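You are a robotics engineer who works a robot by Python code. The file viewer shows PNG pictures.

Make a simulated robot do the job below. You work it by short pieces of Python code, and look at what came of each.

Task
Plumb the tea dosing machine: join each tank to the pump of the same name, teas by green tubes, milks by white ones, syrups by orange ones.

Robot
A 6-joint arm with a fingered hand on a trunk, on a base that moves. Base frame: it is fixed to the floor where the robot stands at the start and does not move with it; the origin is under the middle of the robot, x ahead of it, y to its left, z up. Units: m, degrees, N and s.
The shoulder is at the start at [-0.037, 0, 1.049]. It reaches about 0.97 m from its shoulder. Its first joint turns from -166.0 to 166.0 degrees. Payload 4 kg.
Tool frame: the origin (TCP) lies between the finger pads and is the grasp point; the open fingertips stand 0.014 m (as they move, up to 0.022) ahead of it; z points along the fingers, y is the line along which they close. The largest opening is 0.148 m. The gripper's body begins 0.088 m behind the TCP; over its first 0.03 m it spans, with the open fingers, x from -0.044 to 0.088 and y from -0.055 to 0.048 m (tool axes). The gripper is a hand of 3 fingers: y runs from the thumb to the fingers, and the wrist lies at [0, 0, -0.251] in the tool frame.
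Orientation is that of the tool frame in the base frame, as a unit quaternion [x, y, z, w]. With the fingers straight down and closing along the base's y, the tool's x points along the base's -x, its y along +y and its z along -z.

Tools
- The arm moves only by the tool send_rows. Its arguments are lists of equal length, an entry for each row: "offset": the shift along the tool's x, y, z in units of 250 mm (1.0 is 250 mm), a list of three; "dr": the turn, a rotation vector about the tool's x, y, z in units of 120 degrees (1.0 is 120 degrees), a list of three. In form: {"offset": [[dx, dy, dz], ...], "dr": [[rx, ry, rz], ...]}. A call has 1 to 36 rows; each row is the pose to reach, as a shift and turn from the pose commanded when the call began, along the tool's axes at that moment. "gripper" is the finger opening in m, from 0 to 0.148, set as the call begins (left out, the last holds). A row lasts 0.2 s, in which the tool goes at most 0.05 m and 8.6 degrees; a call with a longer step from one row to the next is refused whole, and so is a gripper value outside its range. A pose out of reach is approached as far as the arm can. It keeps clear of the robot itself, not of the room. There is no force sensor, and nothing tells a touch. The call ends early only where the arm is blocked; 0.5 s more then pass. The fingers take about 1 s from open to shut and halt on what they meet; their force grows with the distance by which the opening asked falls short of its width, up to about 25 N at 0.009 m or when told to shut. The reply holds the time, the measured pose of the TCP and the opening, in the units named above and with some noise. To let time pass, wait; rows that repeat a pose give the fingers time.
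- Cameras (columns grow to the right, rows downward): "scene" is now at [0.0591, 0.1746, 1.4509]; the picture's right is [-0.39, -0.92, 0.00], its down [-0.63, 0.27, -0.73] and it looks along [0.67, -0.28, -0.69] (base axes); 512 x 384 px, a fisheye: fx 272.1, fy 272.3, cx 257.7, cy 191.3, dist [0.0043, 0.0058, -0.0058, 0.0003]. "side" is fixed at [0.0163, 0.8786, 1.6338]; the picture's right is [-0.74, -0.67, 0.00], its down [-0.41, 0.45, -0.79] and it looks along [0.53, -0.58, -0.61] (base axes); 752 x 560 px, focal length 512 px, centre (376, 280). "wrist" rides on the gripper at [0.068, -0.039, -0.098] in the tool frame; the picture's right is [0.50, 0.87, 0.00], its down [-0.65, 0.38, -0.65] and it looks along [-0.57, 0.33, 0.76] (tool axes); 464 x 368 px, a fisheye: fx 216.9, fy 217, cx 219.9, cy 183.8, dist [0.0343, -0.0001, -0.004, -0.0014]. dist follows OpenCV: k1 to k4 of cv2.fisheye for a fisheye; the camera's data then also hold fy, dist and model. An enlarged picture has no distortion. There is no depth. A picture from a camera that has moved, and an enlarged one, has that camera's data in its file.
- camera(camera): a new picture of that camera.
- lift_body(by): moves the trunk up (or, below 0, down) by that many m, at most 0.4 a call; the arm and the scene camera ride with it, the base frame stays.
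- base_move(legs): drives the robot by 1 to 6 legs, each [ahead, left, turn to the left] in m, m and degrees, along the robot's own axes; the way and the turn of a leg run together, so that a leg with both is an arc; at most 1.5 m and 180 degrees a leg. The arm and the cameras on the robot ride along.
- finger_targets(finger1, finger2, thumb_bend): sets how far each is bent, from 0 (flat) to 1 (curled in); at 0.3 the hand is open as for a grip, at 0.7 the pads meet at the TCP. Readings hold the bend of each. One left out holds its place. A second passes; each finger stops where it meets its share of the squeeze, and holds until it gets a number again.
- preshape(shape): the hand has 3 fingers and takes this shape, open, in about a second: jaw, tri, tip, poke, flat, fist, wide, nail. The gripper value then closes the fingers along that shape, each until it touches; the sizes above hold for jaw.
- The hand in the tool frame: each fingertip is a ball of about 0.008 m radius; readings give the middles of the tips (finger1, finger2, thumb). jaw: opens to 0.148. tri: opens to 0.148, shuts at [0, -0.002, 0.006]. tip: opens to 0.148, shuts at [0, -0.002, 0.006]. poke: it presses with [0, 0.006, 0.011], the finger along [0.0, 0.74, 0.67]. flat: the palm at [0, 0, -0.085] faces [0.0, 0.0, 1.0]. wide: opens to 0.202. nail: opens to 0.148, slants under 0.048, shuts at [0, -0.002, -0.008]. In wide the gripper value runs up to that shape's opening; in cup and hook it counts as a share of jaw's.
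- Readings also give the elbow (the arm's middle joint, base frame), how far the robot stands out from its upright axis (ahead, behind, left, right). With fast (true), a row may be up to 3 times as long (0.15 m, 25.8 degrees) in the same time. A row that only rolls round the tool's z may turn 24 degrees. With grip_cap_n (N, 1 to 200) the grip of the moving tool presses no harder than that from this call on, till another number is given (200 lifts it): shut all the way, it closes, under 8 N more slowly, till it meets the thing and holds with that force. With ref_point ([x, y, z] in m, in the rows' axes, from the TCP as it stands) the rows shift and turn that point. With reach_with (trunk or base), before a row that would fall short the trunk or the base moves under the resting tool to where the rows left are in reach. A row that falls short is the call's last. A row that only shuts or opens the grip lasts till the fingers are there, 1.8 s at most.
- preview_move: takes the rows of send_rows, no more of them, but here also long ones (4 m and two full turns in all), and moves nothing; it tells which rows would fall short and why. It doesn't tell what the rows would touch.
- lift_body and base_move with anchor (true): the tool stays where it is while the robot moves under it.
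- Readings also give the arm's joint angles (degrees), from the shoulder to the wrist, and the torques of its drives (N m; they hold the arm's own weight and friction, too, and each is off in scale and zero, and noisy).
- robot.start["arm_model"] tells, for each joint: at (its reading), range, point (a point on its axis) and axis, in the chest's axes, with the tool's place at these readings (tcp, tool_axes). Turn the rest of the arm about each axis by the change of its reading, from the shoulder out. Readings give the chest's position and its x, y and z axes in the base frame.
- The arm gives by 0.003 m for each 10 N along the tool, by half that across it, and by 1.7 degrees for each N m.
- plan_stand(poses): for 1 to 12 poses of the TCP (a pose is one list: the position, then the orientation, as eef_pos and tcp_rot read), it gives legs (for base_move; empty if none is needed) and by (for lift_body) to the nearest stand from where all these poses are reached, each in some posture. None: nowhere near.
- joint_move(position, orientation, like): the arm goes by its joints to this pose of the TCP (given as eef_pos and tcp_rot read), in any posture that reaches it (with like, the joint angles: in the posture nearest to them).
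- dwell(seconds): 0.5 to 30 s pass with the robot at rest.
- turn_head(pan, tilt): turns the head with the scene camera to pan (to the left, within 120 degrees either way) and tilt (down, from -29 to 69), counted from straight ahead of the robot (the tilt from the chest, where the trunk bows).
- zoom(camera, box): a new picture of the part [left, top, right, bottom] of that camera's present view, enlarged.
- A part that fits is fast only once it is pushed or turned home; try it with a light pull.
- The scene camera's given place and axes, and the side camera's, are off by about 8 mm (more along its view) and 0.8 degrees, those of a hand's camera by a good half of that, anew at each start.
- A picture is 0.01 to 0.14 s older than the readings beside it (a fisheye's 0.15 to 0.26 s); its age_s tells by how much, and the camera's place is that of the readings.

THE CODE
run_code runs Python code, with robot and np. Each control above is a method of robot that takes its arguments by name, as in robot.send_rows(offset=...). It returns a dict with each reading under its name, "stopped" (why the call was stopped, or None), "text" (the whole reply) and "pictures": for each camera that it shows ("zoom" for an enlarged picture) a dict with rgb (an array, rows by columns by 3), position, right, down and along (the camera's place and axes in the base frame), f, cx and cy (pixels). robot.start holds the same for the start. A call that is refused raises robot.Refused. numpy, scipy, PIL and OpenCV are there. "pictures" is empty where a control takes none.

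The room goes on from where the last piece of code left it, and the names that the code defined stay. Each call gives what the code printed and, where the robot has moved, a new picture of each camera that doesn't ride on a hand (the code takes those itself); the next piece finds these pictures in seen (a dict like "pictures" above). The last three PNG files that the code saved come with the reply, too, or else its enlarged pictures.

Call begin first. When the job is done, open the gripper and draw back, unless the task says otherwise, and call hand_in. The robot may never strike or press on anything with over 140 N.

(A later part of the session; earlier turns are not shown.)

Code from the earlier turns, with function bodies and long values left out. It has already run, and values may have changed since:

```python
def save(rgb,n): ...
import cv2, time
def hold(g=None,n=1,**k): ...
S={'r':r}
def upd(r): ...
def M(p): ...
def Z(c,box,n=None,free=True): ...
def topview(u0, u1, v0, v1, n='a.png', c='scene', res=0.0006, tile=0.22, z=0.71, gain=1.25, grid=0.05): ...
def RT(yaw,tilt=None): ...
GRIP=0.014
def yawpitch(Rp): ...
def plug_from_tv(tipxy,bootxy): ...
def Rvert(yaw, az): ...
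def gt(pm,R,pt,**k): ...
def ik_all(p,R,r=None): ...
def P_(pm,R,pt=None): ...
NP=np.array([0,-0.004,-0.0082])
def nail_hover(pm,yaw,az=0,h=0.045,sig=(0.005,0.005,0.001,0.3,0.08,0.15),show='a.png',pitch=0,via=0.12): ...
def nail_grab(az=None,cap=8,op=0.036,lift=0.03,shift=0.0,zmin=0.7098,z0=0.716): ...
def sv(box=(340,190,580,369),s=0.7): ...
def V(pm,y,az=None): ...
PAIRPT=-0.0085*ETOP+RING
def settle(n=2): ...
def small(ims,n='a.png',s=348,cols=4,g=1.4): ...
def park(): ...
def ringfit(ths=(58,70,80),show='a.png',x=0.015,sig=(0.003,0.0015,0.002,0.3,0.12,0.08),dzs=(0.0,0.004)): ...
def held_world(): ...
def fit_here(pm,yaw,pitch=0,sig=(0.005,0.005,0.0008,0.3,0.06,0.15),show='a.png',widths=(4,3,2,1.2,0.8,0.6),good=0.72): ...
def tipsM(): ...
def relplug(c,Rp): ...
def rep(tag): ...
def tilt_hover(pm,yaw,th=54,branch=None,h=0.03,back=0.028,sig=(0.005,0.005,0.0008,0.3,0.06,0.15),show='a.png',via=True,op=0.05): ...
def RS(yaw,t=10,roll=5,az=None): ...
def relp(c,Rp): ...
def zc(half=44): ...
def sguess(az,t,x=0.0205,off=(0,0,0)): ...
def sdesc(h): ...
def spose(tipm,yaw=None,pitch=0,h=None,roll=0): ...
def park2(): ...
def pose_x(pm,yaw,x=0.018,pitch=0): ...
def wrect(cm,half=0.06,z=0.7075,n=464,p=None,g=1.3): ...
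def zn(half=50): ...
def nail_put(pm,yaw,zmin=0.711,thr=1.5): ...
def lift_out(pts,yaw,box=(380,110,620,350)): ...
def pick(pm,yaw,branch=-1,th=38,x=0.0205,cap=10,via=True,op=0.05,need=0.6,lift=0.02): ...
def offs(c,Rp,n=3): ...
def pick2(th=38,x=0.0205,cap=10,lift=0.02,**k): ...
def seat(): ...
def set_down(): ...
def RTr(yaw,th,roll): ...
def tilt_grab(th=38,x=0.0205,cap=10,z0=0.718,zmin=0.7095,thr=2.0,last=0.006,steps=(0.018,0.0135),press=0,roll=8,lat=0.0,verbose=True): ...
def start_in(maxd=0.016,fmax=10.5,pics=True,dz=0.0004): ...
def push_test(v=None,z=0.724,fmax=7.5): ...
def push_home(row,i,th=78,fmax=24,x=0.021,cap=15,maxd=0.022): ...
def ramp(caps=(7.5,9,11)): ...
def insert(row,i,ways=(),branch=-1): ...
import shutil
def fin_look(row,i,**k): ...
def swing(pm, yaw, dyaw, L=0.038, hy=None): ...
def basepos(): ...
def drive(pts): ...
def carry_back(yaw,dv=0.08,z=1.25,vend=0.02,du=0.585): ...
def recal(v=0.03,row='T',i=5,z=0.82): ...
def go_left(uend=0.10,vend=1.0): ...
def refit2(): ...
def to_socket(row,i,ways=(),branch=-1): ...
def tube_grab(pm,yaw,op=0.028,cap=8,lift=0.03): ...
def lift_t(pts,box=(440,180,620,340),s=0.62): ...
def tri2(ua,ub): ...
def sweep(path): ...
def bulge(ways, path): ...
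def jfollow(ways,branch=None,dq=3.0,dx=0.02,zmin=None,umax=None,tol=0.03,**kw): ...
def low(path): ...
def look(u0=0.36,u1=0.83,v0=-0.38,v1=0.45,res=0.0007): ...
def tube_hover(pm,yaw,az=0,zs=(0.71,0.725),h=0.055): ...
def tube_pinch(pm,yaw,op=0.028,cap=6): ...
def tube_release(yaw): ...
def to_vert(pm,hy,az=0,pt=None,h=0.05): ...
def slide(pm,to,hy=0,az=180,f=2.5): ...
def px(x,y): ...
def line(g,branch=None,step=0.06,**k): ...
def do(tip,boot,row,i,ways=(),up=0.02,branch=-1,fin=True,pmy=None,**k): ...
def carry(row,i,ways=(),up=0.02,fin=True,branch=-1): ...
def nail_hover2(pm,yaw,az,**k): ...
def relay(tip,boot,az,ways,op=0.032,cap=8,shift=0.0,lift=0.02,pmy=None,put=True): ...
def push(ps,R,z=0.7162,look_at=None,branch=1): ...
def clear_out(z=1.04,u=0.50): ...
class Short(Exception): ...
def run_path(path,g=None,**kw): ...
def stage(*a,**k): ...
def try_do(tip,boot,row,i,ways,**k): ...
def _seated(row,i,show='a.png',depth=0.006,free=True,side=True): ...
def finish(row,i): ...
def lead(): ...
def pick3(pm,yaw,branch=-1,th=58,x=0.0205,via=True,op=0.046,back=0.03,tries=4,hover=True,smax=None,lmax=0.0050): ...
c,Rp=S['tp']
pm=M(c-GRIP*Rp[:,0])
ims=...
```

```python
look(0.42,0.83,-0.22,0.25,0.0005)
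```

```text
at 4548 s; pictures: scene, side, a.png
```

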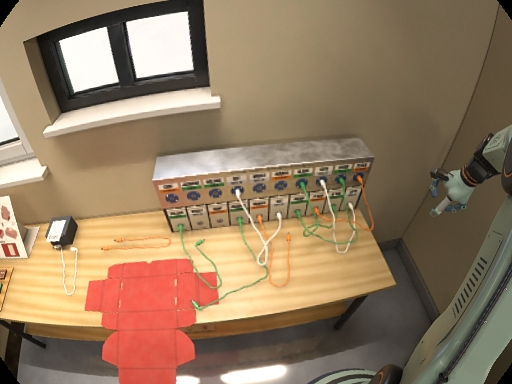

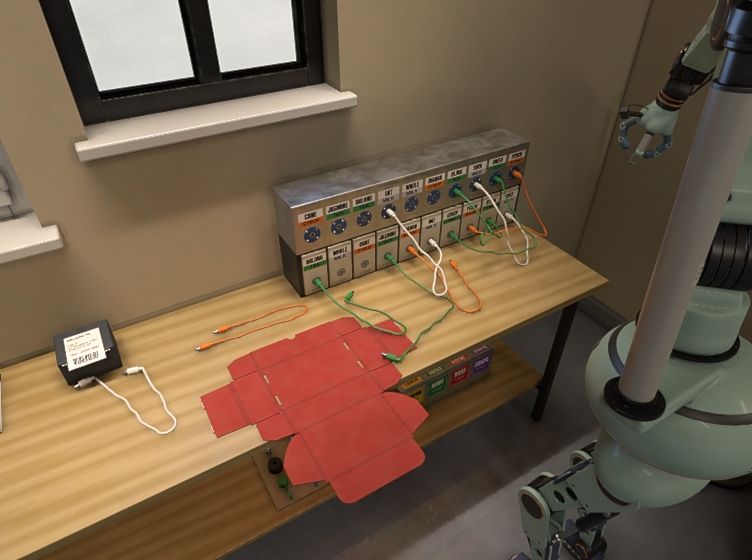

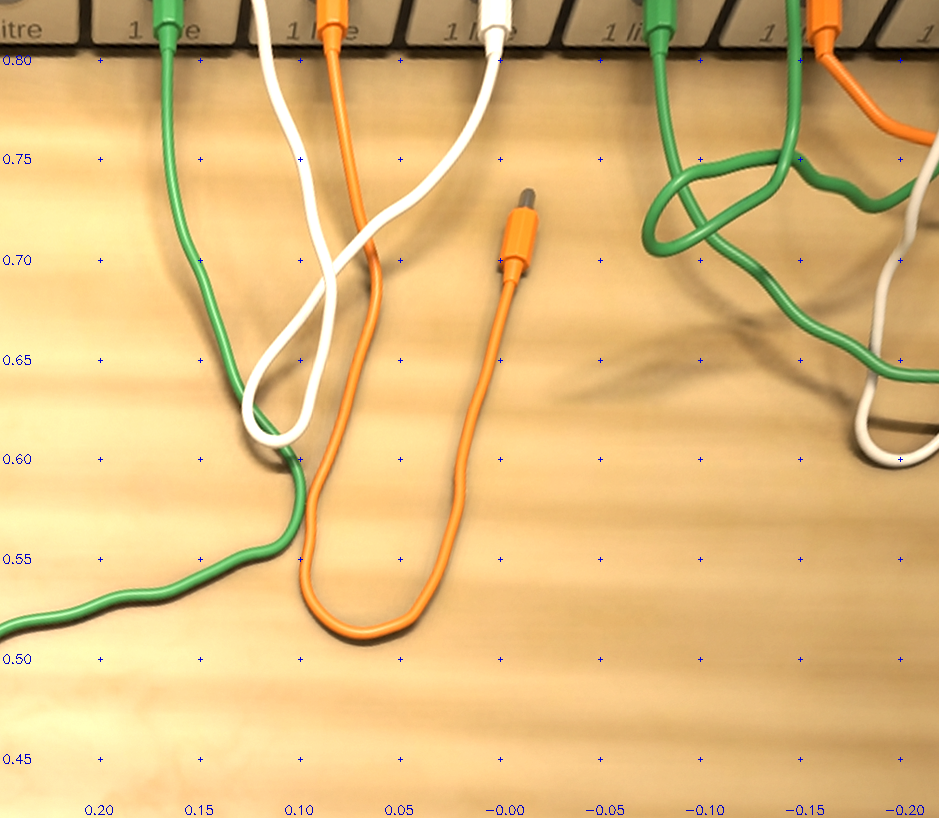

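```python
pm,yaw=plug_from_tv((529,190),(511,281));R=RT(yaw,58);print(pm,yaw)
upd(robot.preshape(shape='jaw'));upd(hold(0.04,n=1));stage((0.57,0.025,0.8),R,PAIRPT,-1)
line(P_((0.595,0.025,0.765),R,PAIRPT),-1);line(P_((0.675,0.012,0.748),R,PAIRPT),-1,dx=0.012);s0=sv((420,200,540,290),0.62)
ok=pick3(pm,yaw,via=False,op=0.04,smax=0.002);print(ok);save(np.hstack([s0,sv((420,200,540,290),0.62)]),'b.png')
```

```text
[ 0.7078 -0.0091  0.712 ] -11.188799928251816
plug [ 0.7065 -0.0084  0.7123] [-12.2  -2. ] {'x': [-1.4, 0.5, 0.1, -3.2, 1.6, -1.6], 'inl': 99, 'n': 99, 'mad': 0.05}
shut [-0.   0.9  3.9] 0.0185 [[-19.9, -12.3, 3.4], [-21.0, 13.7, 3.2], [-14.5, -0.3, 18.4]] 26.0
eff tilt 59.7 side -1.4 tip [ 7.   4.7 36.8] fingers [[-21.0, -13.8, 2.2], [-21.8, 13.5, 1.9], [-11.9, -1.2, 21.4]] {'x': [0.9, -0.0, 0.0, 4.0, -0.4, -1.4], 'inl': 109, 'n': 117, 'mad': 0.05} 0.0177
held True 27.3 seat 2.0
refit eff tilt 60.1 side -0.2 tip [ 7.8  4.3 36.9] fingers [[-21.2, -13.8, 2.8], [-21.8, 13.5, 1.3], [-15.3, -0.3, 18.3]] 75 84 0.046 27.4
ramped True seat 2.0
lead 6.2
plug [ 0.7073 -0.009   0.7117] [-12.4  -2.2] {'x': [-0.9, -0.8, -0.3, -0.3, 2.2, -0.1], 'inl': 103, 'n': 109, 'mad': 0.062}
shut [-0.6  0.6  4.9] 0.0158 [[-20.3, -11.5, 4.6], [-21.3, 14.0, 3.4], [-16.2, 0.6, 17.7]] 25.6
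eff tilt 60.7 side -1.1 tip [ 6.4  4.3 38.1] fingers [[-21.1, -14.0, 2.3], [-21.7, 14.7, 2.0], [-14.4, -0.7, 19.3]] {'x': [0.8, -0.4, -0.2, 3.8, 0.7, -1.1], 'inl': 89, 'n': 106, 'mad': 0.065} 0.0157
held True 28.7 seat 2.1
refit eff tilt 59.8 side 0.2 tip [ 7.9  4.7 37.5] fingers [[-22.4, -12.7, 2.8], [-21.6, 12.7, 0.8], [-18.6, 0.9, 15.4]] 73 79 0.045 25.5
ramped True seat 1.8
lead 3.4
True
at 4611 s; pictures: scene, side, a.png, b.png
```

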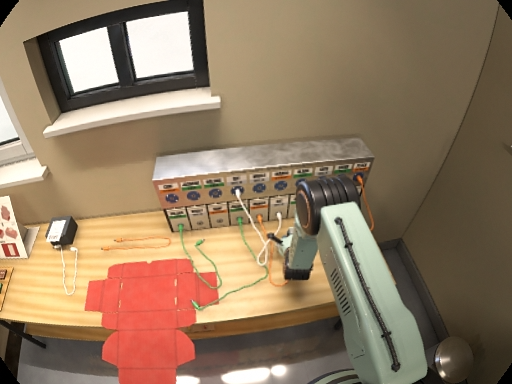

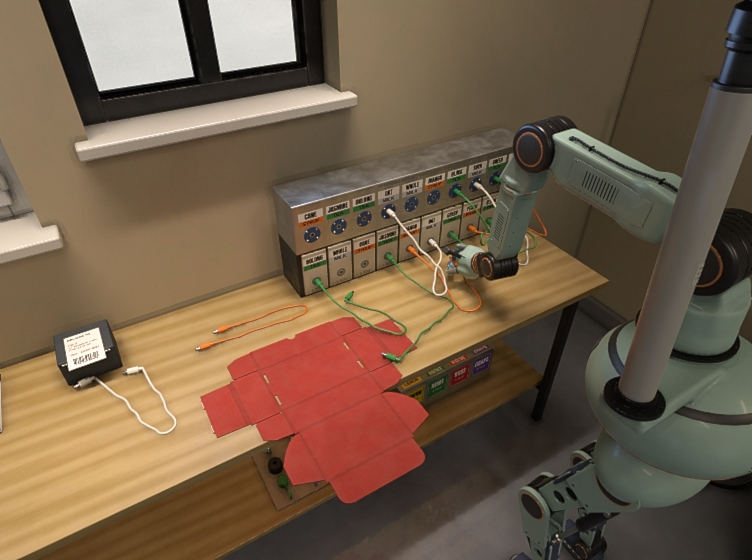

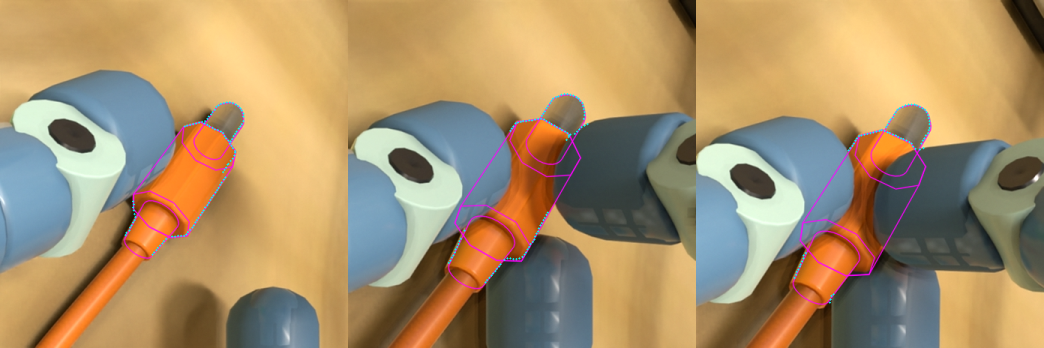

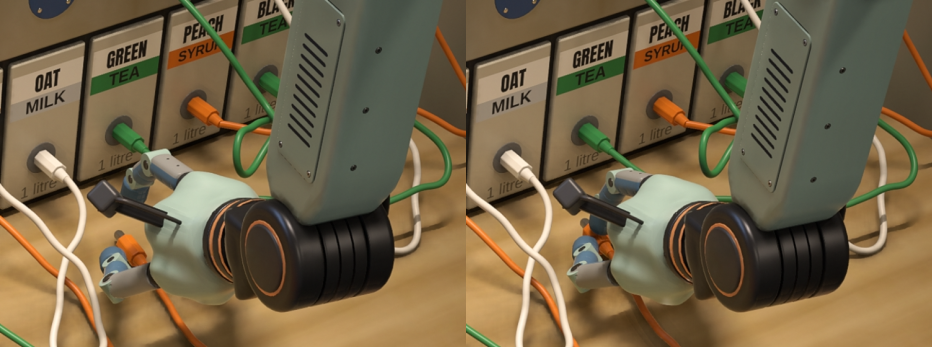

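```python
print(carry('P',5,[(0.68,0.012,0.745,-8),(0.665,0.02,0.79,-5),(0.668,0.02,0.87,0),(0.712,0.013,0.90,0)],up=0.003))
```

```text
t 4618.5 M [0.7449 0.0141 0.915 ] q [0.3, 47.9, 0.0, 108.2, 0.2, -40.7, 59.8] w 0.0153 err [ 0.49  0.55 -0.24] [-0.09  0.02  0.02]
refit eff tilt 55.3 side -1.2 tip [ 8.9  6.4 36.4] fingers [[-21.9, -13.9, 3.0], [-22.6, 13.3, 2.8], [-17.4, 1.2, 15.8]] 59 75 0.073 27.1
sockets ['P5'] off [0.6 0.5 0.5] res 0.0
refit eff tilt 54.9 side -0.0 tip [10.2  6.1 35.7] fingers [[-21.7, -12.2, 3.2], [-22.2, 13.0, 1.9], [-17.2, 0.8, 14.8]] 63 80 0.065 25.2
sockets ['P5'] off [0.4 0.4 0.2] res 0.0
tipoff [-11.3   0.7   1.3]
[(2, 1.2, -0.6, 0.0, 0.5), (4, 4.1, 0.3, 0.1, -0.2), (6, 6.9, -0.6, -0.1, 0.4), (8, 8.2, -1.6, 0.6, -0.4), (10, 9.5, -2.3, 0.0, 0.1), (12, 8.6, -5.3, 0.2, 1.5), (14, 11.5, -5.7, -0.1, 0.5), (16, 12.1, -8.7, -0.5, 1.6), (18, 14.1, -11.3, -0.1, 1.1)] [[-6.8, -11.4, 5.4], [-7.2, 11.0, 5.3], [4.3, -0.1, 0.7]] 22.4
body front to face 5.0 mm v,z [-0.6  0.2] [ 1.  -0.5] {'x': [-4.0, -1.0, 0.4, -1.4, 0.5, 1.2], 'inl': 122, 'n': 127, 'mad': 0.036}
[0.3 0.2 0.5] [[-6.6, -12.1, 5.1], [-7.2, 11.2, 5.9], [12.0, 0.0, 5.5]]
click False [(0, 0.4, 0.6, 0.3, 0.2), (2, 0.0, -3.3, 0.6, 0.3), (4, 1.7, -6.4, -0.1, -0.1), (6, 3.2, -10.9, 0.2, 1.0), (8, 2.8, -11.6, -0.1, 0.7), (10, 6.5, -10.8, 0.4, 0.6), (12, 7.4, -13.3, 0.5, -0.1), (14, 7.6, -15.2, 0.6, -0.2), (16, 8.0, -21.3, 1.3, 1.5), (18, 9.5, -22.1, 1.7, 1.5), (20, 10.4, -24.9, 0.5, 2.1)] [[-8.2, -11.3, 5.1], [-6.4, 11.8, 4.8], [10.0, -0.2, 2.1]]
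body front to face -2.0 mm v,z [-0.5 -0.1] [-0.8 -0.5] {'x': [5.0, -0.3, 0.0, -2.2, 0.5, -0.5], 'inl': 103, 'n': 116, 'mad': 0.051}
HOME P 5
True
at 4664 s; pictures: scene, side, c.png, b.png, a.png
```

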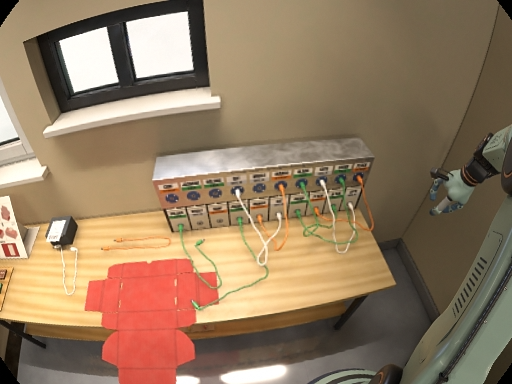

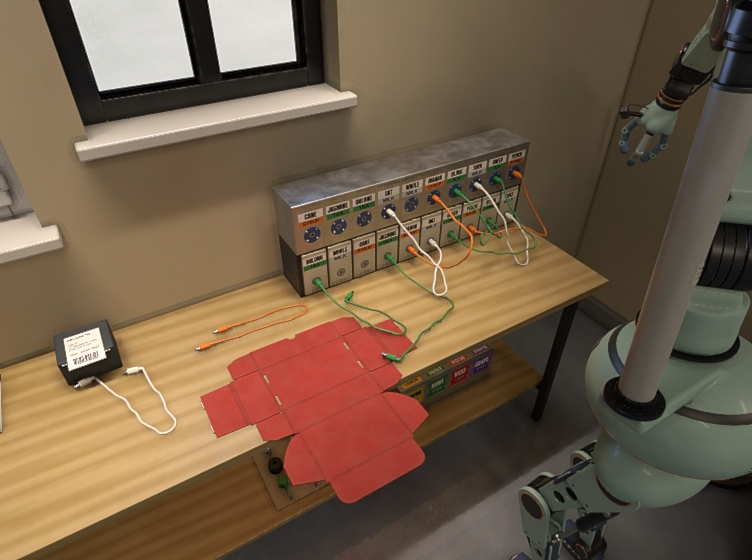

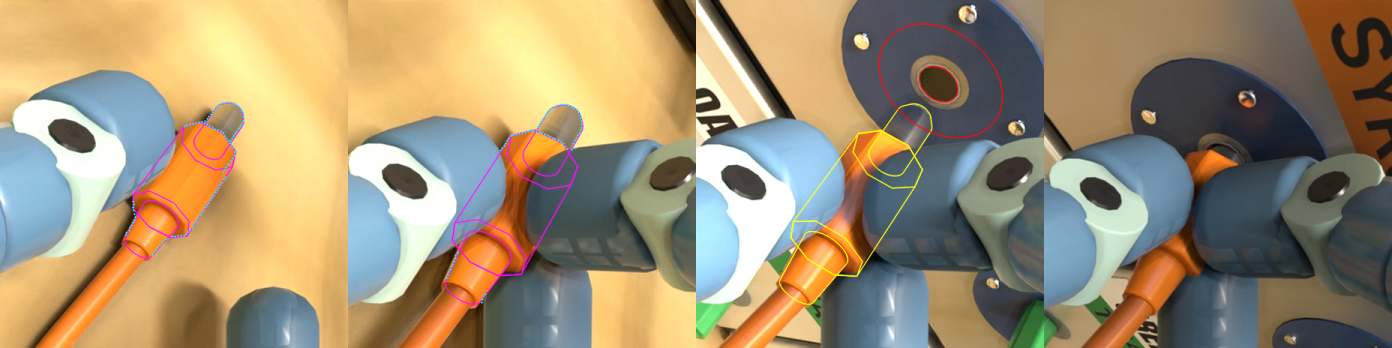

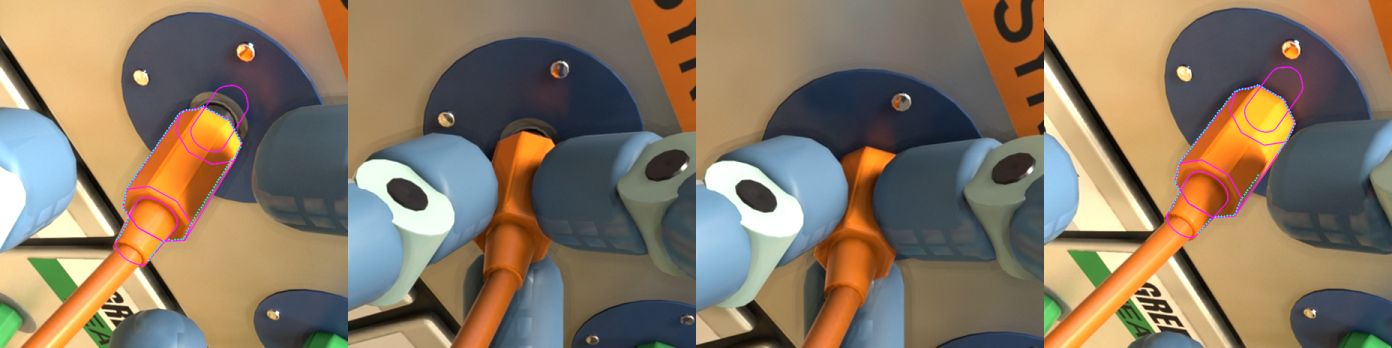

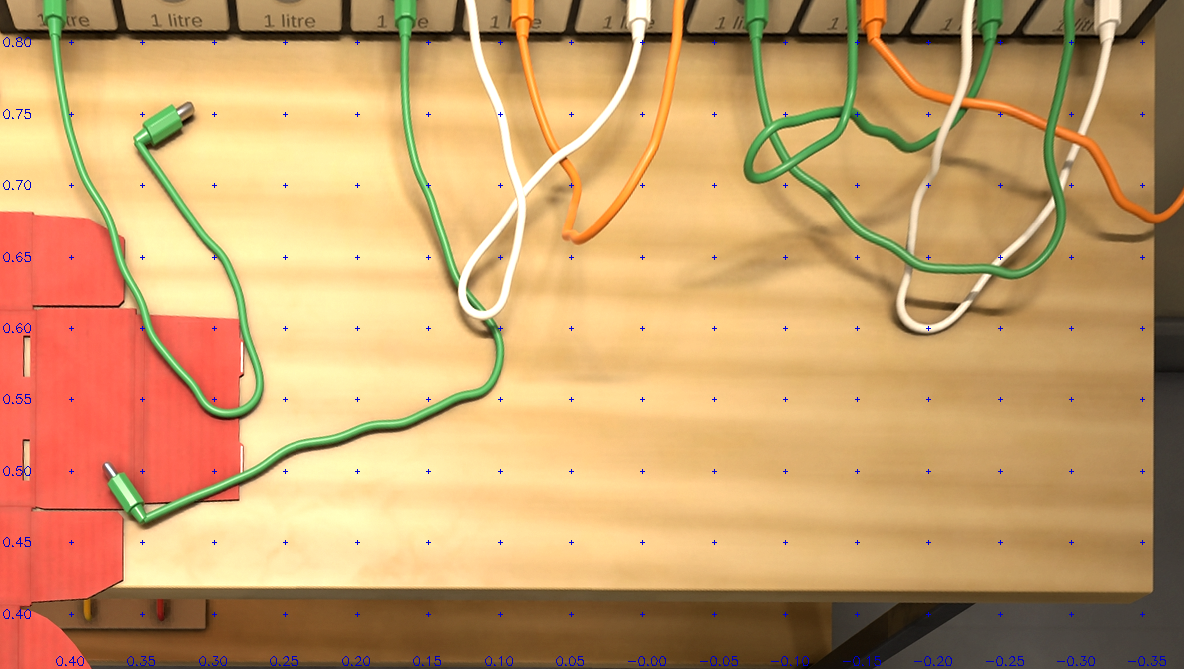

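```python
go_left(uend=0.10,vend=0.97);b,_=basepos()
jfollow([V((b[0]+0.30,b[1]-0.42,1.10),-20,0)],1,dq=3.8,dx=0.035);settle();topview(0.18,0.95,0.35,1.15,res=0.0008);
```

```text
base (array([0.1005, 0.9698]), -16.4)
at 4685 s; pictures: scene, side, a.png
```

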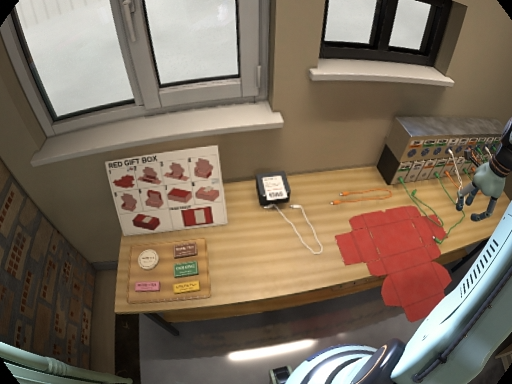

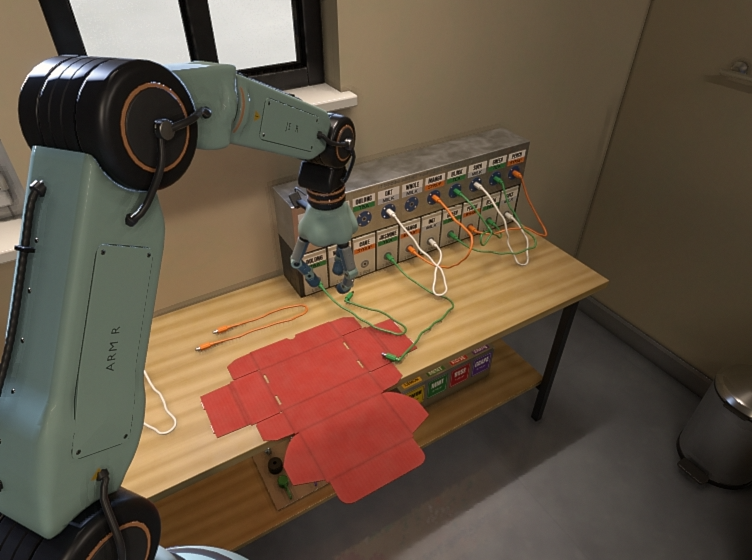

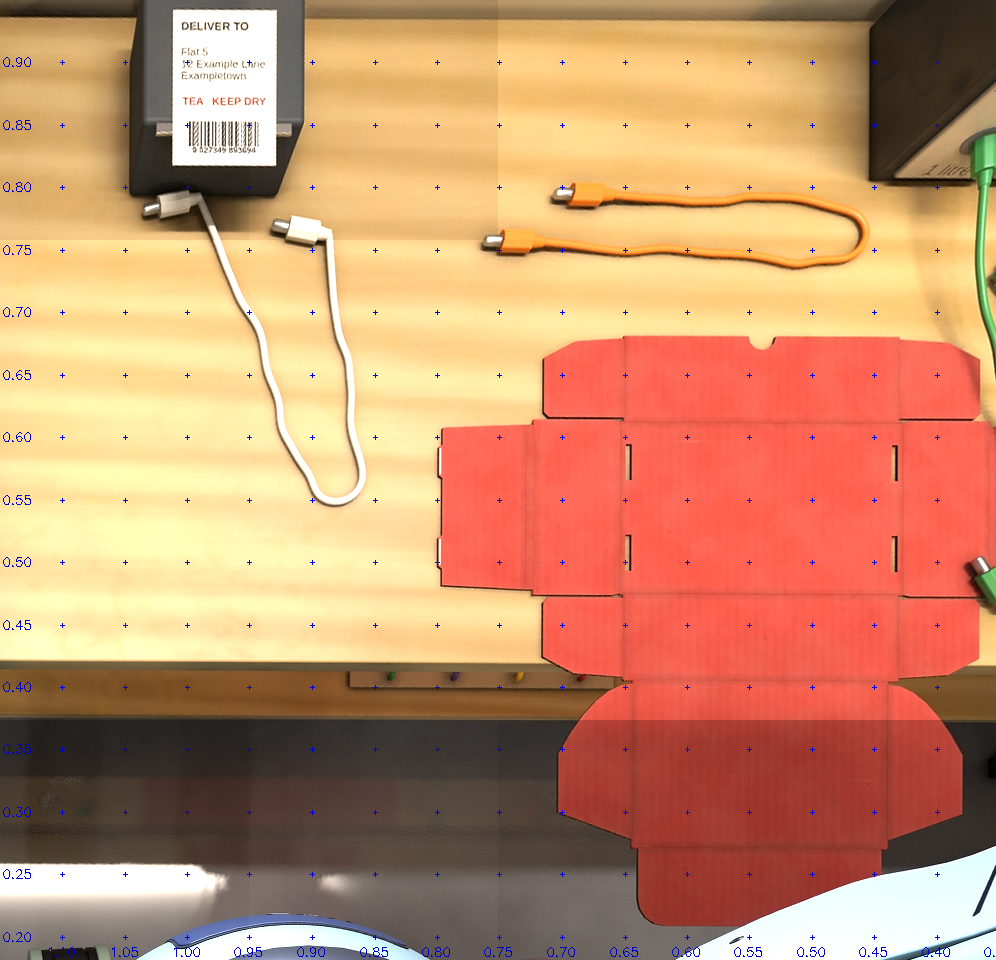

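```python
pm,yaw=plug_from_tv((482,242),(547,242));print(pm,yaw)
for az in(0,180):
    for dz in(0,0.045,0.12): print(az,dz,[np.round(s_).tolist() for s_ in ik_all(*V(pm+[0,0,dz],yaw,az))])
print(S['r']['text'][S['r']['text'].find('trunk'):][:300])
```

```text
[0.7564 0.7339 0.712 ] 90.0
0 0 []
0 0.045 []
0 0.12 [[19.0, 78.0, 0.0, 29.0, 2.0, 68.0, -20.0]]
180 0 []
180 0.045 [[19.0, 88.0, 0.0, 22.0, 2.0, 66.0, 160.0]]
180 0.12 [[20.0, 75.0, 0.0, 36.0, 2.0, 64.0, 160.0]]
trunk travel left (down, up): [-0.307, 0.01]
robot x, y, heading: [0.3749, 0.9, -16.4]
stands out: [0.403, 0.26, 0.347, 0.482]
chest position: [0.3367, 0.9117, 1.1636]
chest axes: [[0.9546, -0.2852, -0.086], [0.2862, 0.9582, 0.0], [0.0824, -0.0246, 0.9963]]
head pan, tilt: [-10.1, 50.0]
at 4685 s; pictures: none, as the robot has not moved
```

```python
drive([(0.125,0.935)])
for az in(0,180): print(az,[np.round(s_).tolist() for s_ in ik_all(*V(pm,yaw,az))])
upd(robot.preshape(shape='nail'));upd(hold(0.046,n=1));S['az']=0
jfollow([V((0.62,0.75,1.0),90)],1,dq=3.8,dx=0.035,tol=1);line(V(pm+[-0.01,0,0.12],90),1);nail_hover(pm,yaw,az=0,via=0)
```

```text
base (array([0.1262, 0.9337]), -16.7)
0 [[17.0, 85.0, 0.0, 36.0, 2.0, 54.0, -18.0]]
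180 [[17.0, 82.0, 0.0, 42.0, 2.0, 51.0, 162.0]]
plug [0.7574 0.7388 0.7128] [90.5  5.6] {'x': [2.8, -1.0, 0.6, 2.6, -5.6, 0.6], 'inl': 138, 'n': 163, 'mad': 0.112}
at 4699 s; pictures: scene, side, a.png
```

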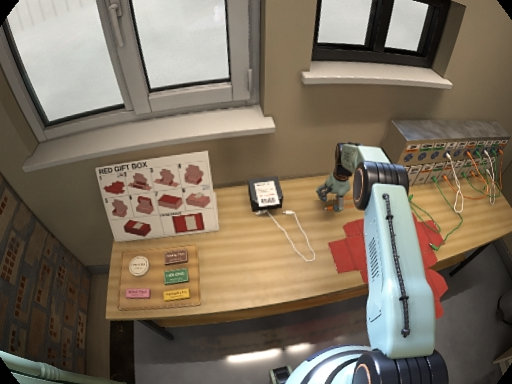

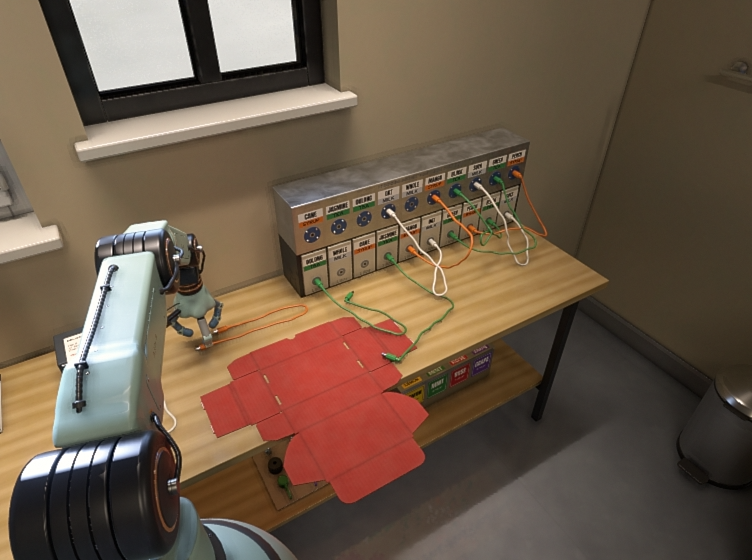

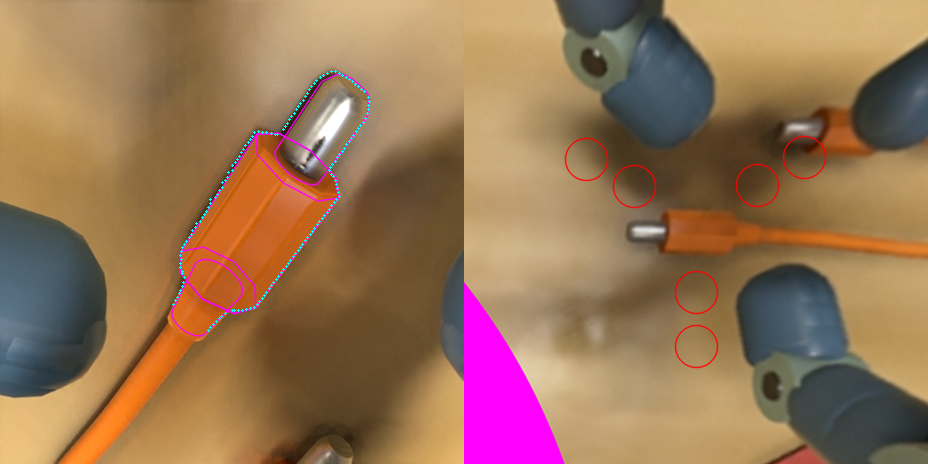

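```python
w=nail_grab(op=0.032,lift=0.02);save(S['ims'][0],'b.png')
if w>0.008: lift_out([(0.745,0.73,0.82,90),(0.73,0.73,0.98,90),(0.71,0.77,1.13,90),(0.685,0.80,1.26,90),(0.66,0.81,1.30,90)],90,box=(130,170,400,390))
```

```text
[(0.7136, 0.4), (0.7128, 2.0)] width 0.0181 0.0164 [[-8.0, -11.3, -8.8], [-7.5, 13.7, -9.7], [13.0, 0.3, -10.9]]
0.0163 0.0143 0.0142 0.0142 0.0142
at 4730 s; pictures: scene, side, b.png, a.png
```

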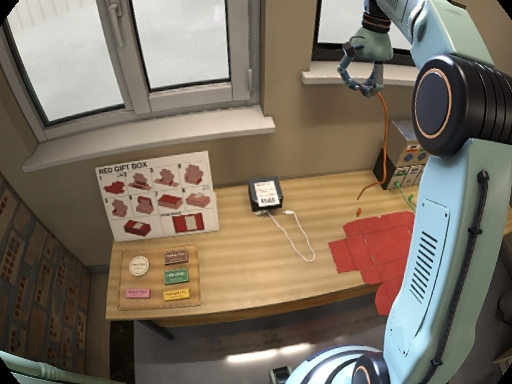

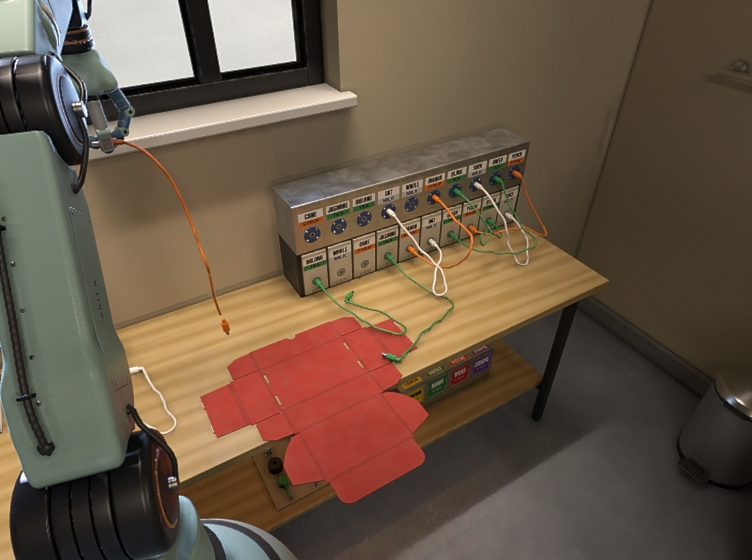

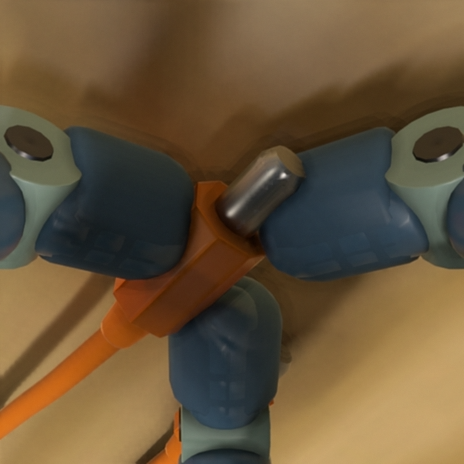

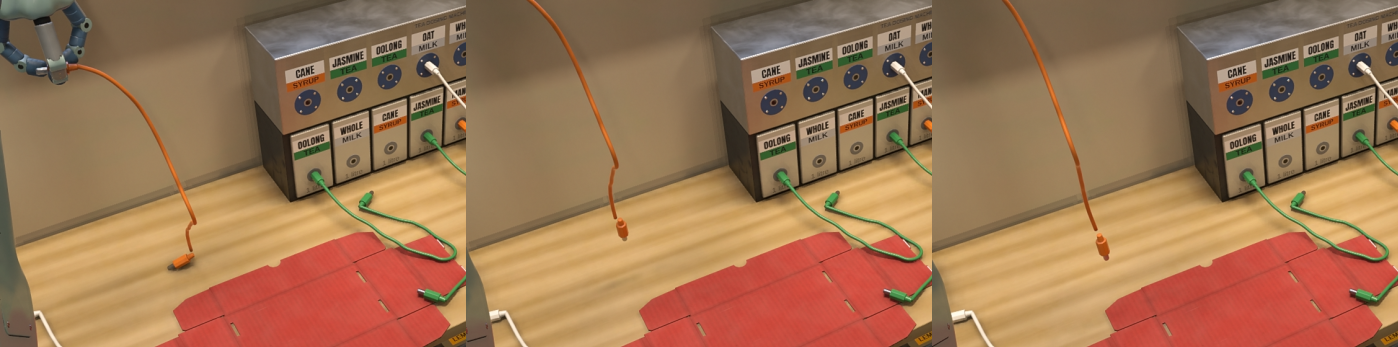

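```python
upd(robot.dwell(seconds=2));a=Z('side',(190,285,260,355));b=Z('scene',(335,170,395,230));save(np.hstack([a['rgb'],cv2.resize(b['rgb'],(560,560))]),'a.png')
```

```text
at 4735 s; pictures: scene, side, a.png
```

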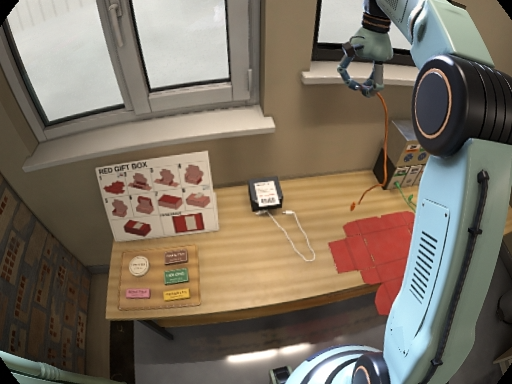

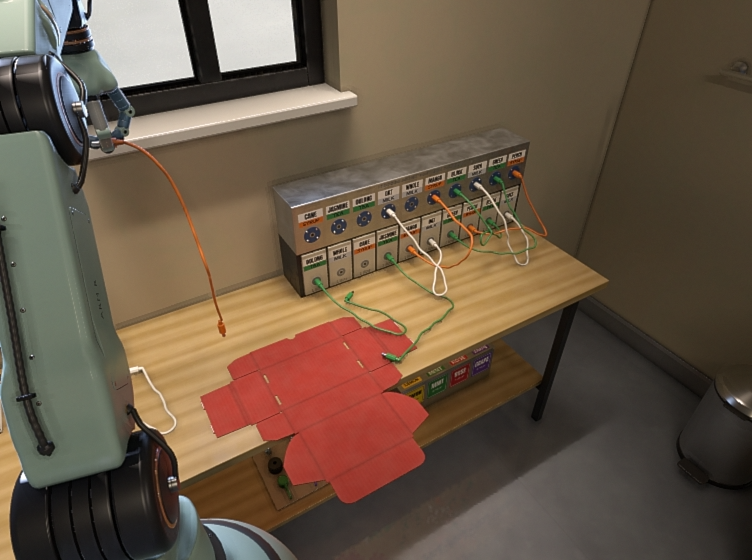

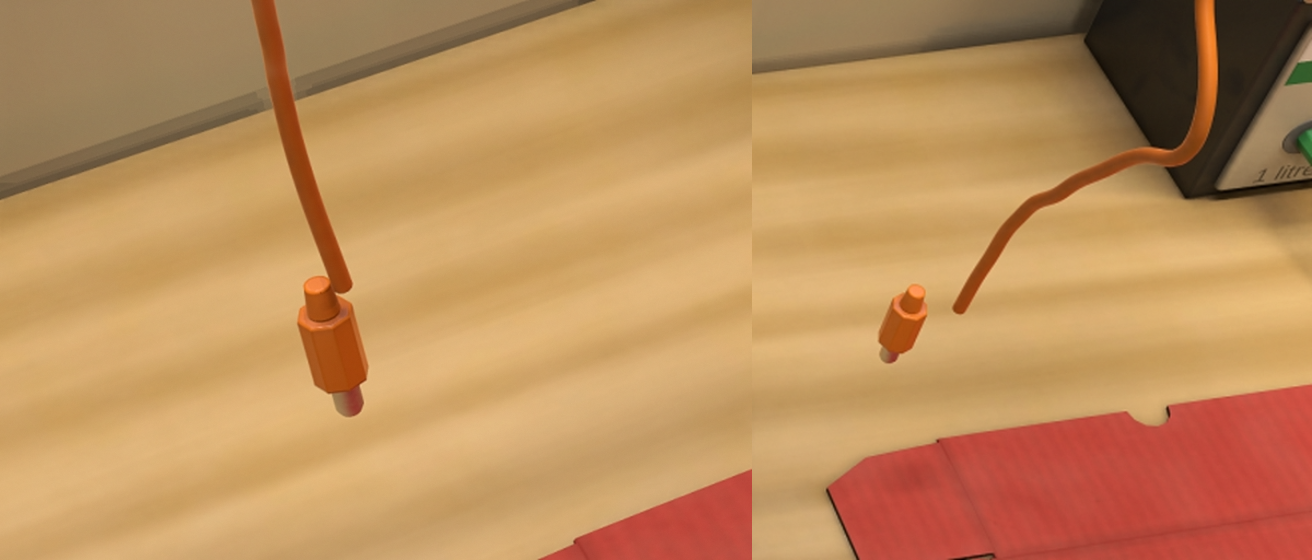

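```python
jfollow([V((0.66,0.83,1.30),30)],1,dq=1.5,dx=0.012)
carry_back(0,z=1.29,du=0.56)
upd(robot.turn_head(pan=-10,tilt=45));print(S['r']['width'])
```

```text
base (array([-0.064 ,  0.0349]), -16.0)
0.0142
base (array([0.0712, 0.0198]), -16.3)
t 4764.5 M [0.6298 0.0964 1.2817] q [-7.8, 28.7, 0.0, 49.2, -0.7, 97.2, 97.5] w 0.0142 err [0. 0. 0.] [0. 0. 0.]
0.0142
at 4766 s; pictures: scene, side
```

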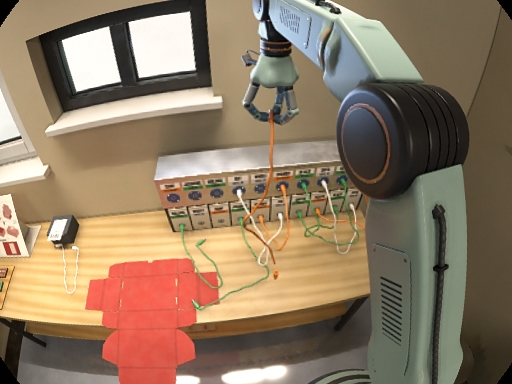

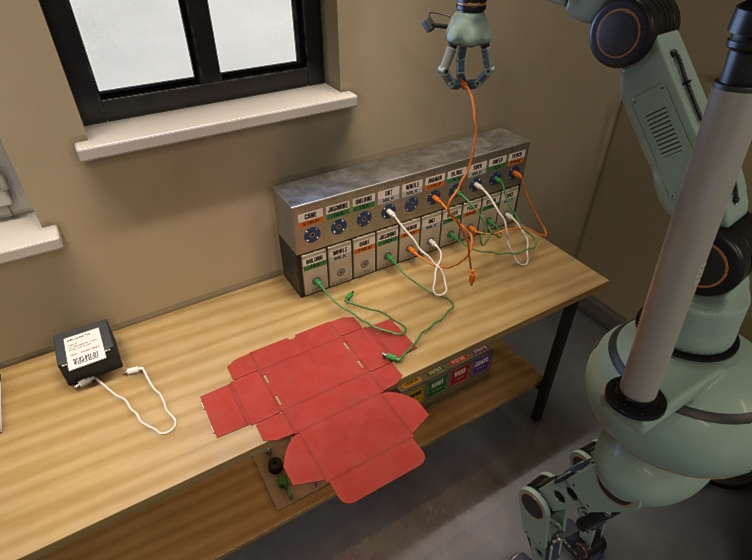

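```python
lift_out([(0.575,0.02,1.28,0),(0.575,0.02,1.19,0),(0.575,0.08,1.12,0),(0.58,0.17,1.04,0)],0,box=(350,170,580,400))
```

```text
0.0148 0.0149 0.0149 0.0149
at 4781 s; pictures: scene, side, a.png
```

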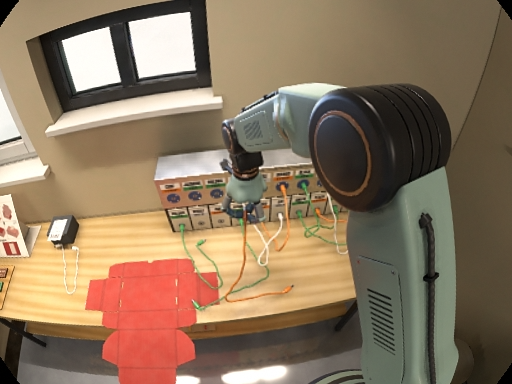

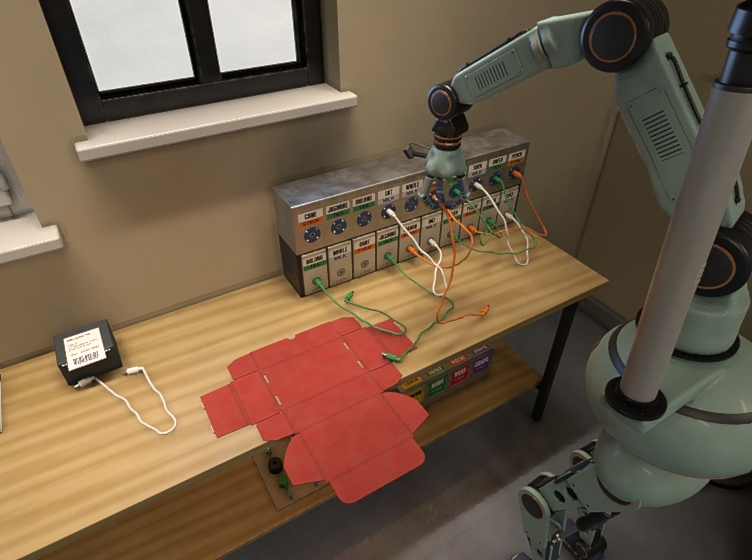

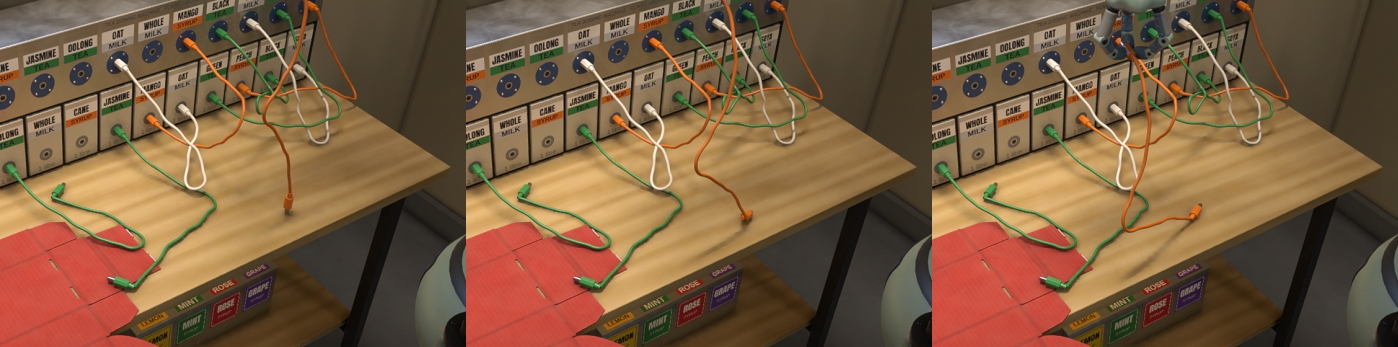

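```python
lift_out([(0.63,0.225,0.94,5),(0.675,0.24,0.84,10),(0.705,0.24,0.76,15)],0,box=(330,220,520,390));shutil.copy('a.png','b.png')
save(nail_put((0.705,0.24),15),'a.png')
```

```text
0.0152 0.0147 0.0148 put at 0.7130000000000003
at 4806 s; pictures: scene, side, b.png, a.png
```

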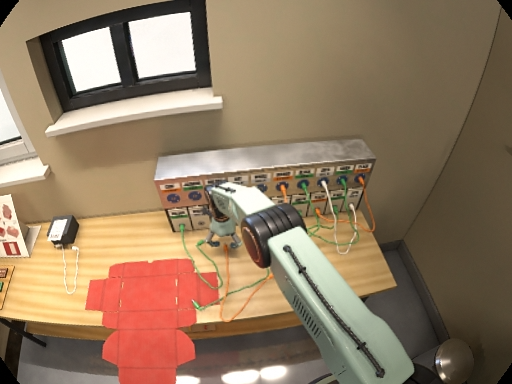

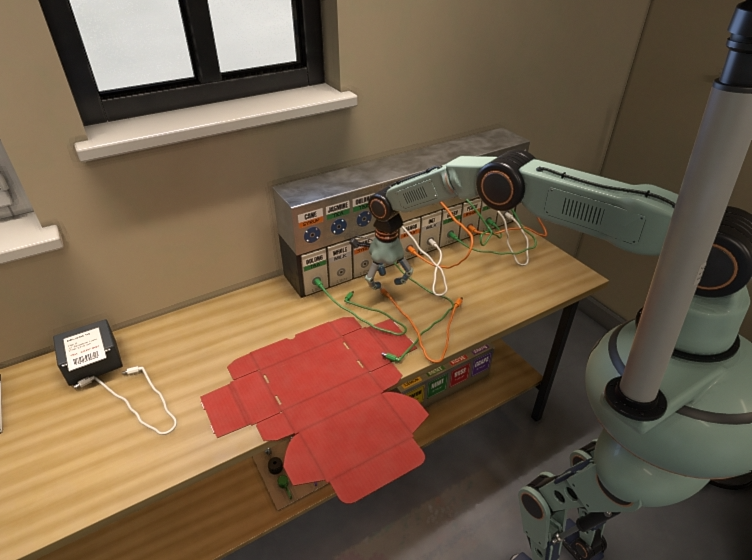

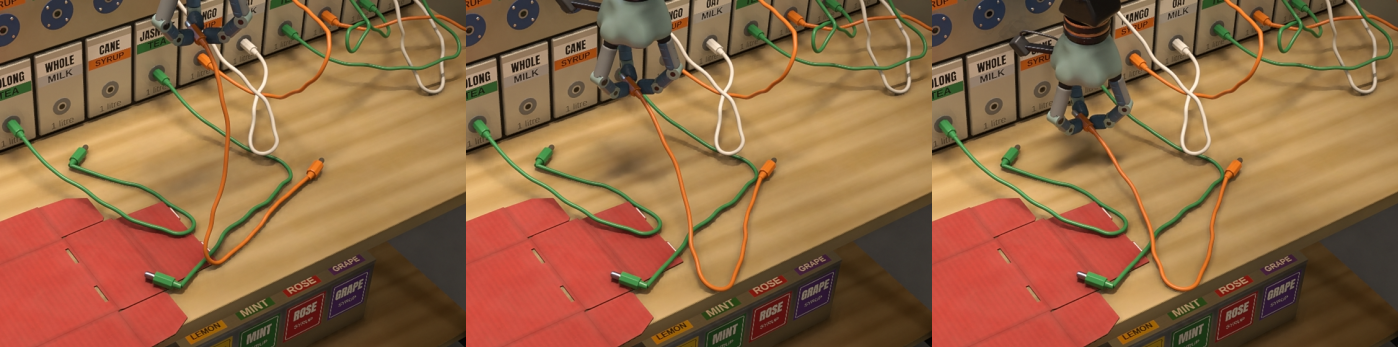

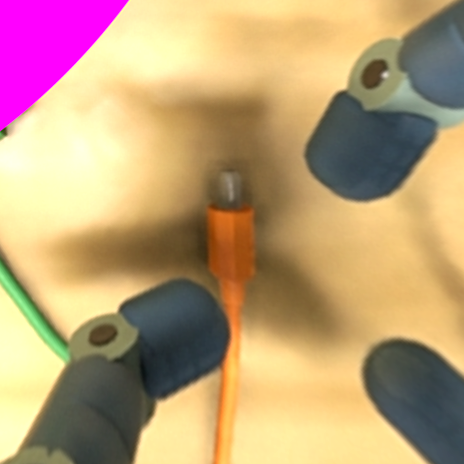

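```python
try_do((230,170),(232,305),'T',2,[],smax=0.0024)
```

```text
[0.6985 0.2403 0.712 ] 0.8487642715535996
plug [0.7012 0.2405 0.7126] [ 0.9 -1.7] {'x': [2.7, 0.2, 0.6, 10.0, 1.7, -0.1], 'inl': 111, 'n': 112, 'mad': 0.073}
shut [-0.1  0.3  2.5] 0.0152 [[-19.1, -13.8, 4.1], [-20.2, 12.9, 2.6], [-14.4, -1.5, 16.5]] 26.8
eff tilt 60.8 side -2.6 tip [ 6.   4.9 35.5] fingers [[-18.9, -13.2, 3.0], [-19.3, 13.2, 1.0], [-13.1, 0.1, 18.0]] {'x': [-1.4, -0.2, -0.1, 2.7, 0.7, -2.6], 'inl': 73, 'n': 80, 'mad': 0.046} 0.0164
held True 26.5 seat 2.0
refit eff tilt 60.6 side -1.2 tip [ 7.4  4.7 34.5] fingers [[-19.8, -13.4, 1.9], [-20.2, 13.8, 0.8], [-14.5, -0.9, 14.3]] 67 80 0.044 27.2
ramped True seat 1.3
lead 5.4
plug [0.7029 0.2405 0.7125] [-0.6 -1.6] {'x': [0.6, -0.4, 0.5, 10.9, 1.5, -0.6], 'inl': 120, 'n': 122, 'mad': 0.071}
shut [0.2 0.6 2.5] 0.0171 [[-20.0, -12.3, 4.1], [-20.0, 12.6, 3.0], [-14.4, -0.4, 17.2]] 24.9
eff tilt 60.5 side -0.1 tip [ 6.7  3.4 36.3] fingers [[-20.4, -13.3, 1.8], [-21.8, 13.4, 1.6], [-12.6, -0.9, 19.9]] {'x': [0.6, -0.1, 0.2, 1.9, 0.5, -0.1], 'inl': 103, 'n': 112, 'mad': 0.065} 0.0173
held True 26.8 seat 1.7
refit eff tilt 60.3 side -0.5 tip [ 7.   4.7 37. ] fingers [[-20.3, -13.1, 2.5], [-21.7, 13.3, 1.7], [-16.1, 0.0, 16.9]] 90 99 0.071 26.4
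ramped True seat 2.1
lead 4.9
t 4876.7 M [0.7457 0.2468 0.7633] q [-24.6, 73.5, 0.0, 82.9, 33.3, -44.7, 46.1] w 0.0152 err [-0.01 -0.14 -0.19] [-0.03 -0.13 -0.16]
refit eff tilt 58.5 side -0.5 tip [ 7.9  4.9 36.1] fingers [[-19.9, -13.3, 2.4], [-21.3, 13.1, 1.6], [-15.3, -0.1, 16.6]] 76 90 0.066 26.4
sockets ['T2'] off [0.2 0.2 0.2] res 0.0
refit eff tilt 57.7 side 0.3 tip [ 8.5  4.9 35.3] fingers [[-19.5, -13.2, 2.0], [-20.6, 13.2, 1.2], [-14.6, -0.1, 16.1]] 77 89 0.068 26.4
sockets ['T2'] off [0.1 0.  0.1] res 0.0
tipoff [-11.4   0.6   1.3]
[(2, 2.0, -1.1, -0.1, 0.6), (4, 3.3, -1.6, -0.2, 1.0), (6, 6.1, -3.2, -0.3, 1.1), (8, 7.6, -7.1, -1.1, 3.4), (10, 8.8, -7.3, -1.4, 2.3), (12, 10.8, -6.3, -1.0, 1.8), (14, 11.5, -9.9, -0.6, 2.0), (16, 14.1, -12.7, -1.2, 2.4)] [[-6.5, -11.7, 5.3], [-7.6, 13.4, 5.8], [3.4, 0.1, 0.9]] 25.1
body front to face 4.8 mm v,z [-0.2  0.4] [ 0.5 -0.9] {'x': [0.2, -0.4, 0.6, 3.4, 0.9, 0.7], 'inl': 110, 'n': 123, 'mad': 0.078}
[0.6 0.8 1.3] [[-5.4, -10.0, 6.5], [-7.0, 10.9, 6.3], [12.5, -0.4, 6.6]]
click False [(0, 0.6, 1.4, 0.6, 1.2), (2, 0.0, -2.2, 0.5, 0.6), (4, 0.4, -7.2, 0.5, 1.1), (6, 1.1, -9.8, 0.7, 1.5), (8, 1.1, -10.9, -0.2, 1.8), (10, 5.5, -11.3, -0.3, 1.3), (12, 6.6, -11.9, -0.4, 0.7), (14, 7.1, -15.8, -0.4, 0.3), (16, 7.8, -20.3, -0.8, 2.1), (18, 7.2, -20.7, -0.5, 1.6), (20, 9.3, -25.1, -1.5, 1.7)] [[-7.5, -9.3, 4.6], [-6.3, 10.5, 4.7], [12.2, -0.5, 4.8]]
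body front to face -1.5 mm v,z [0.2 0.1] [0.6 1.1] {'x': [2.5, 0.0, -0.1, 2.4, -1.0, 0.9], 'inl': 124, 'n': 129, 'mad': 0.08}
HOME T 2
True
at 4926 s; pictures: scene, side, c.png, b.png, a.png
```

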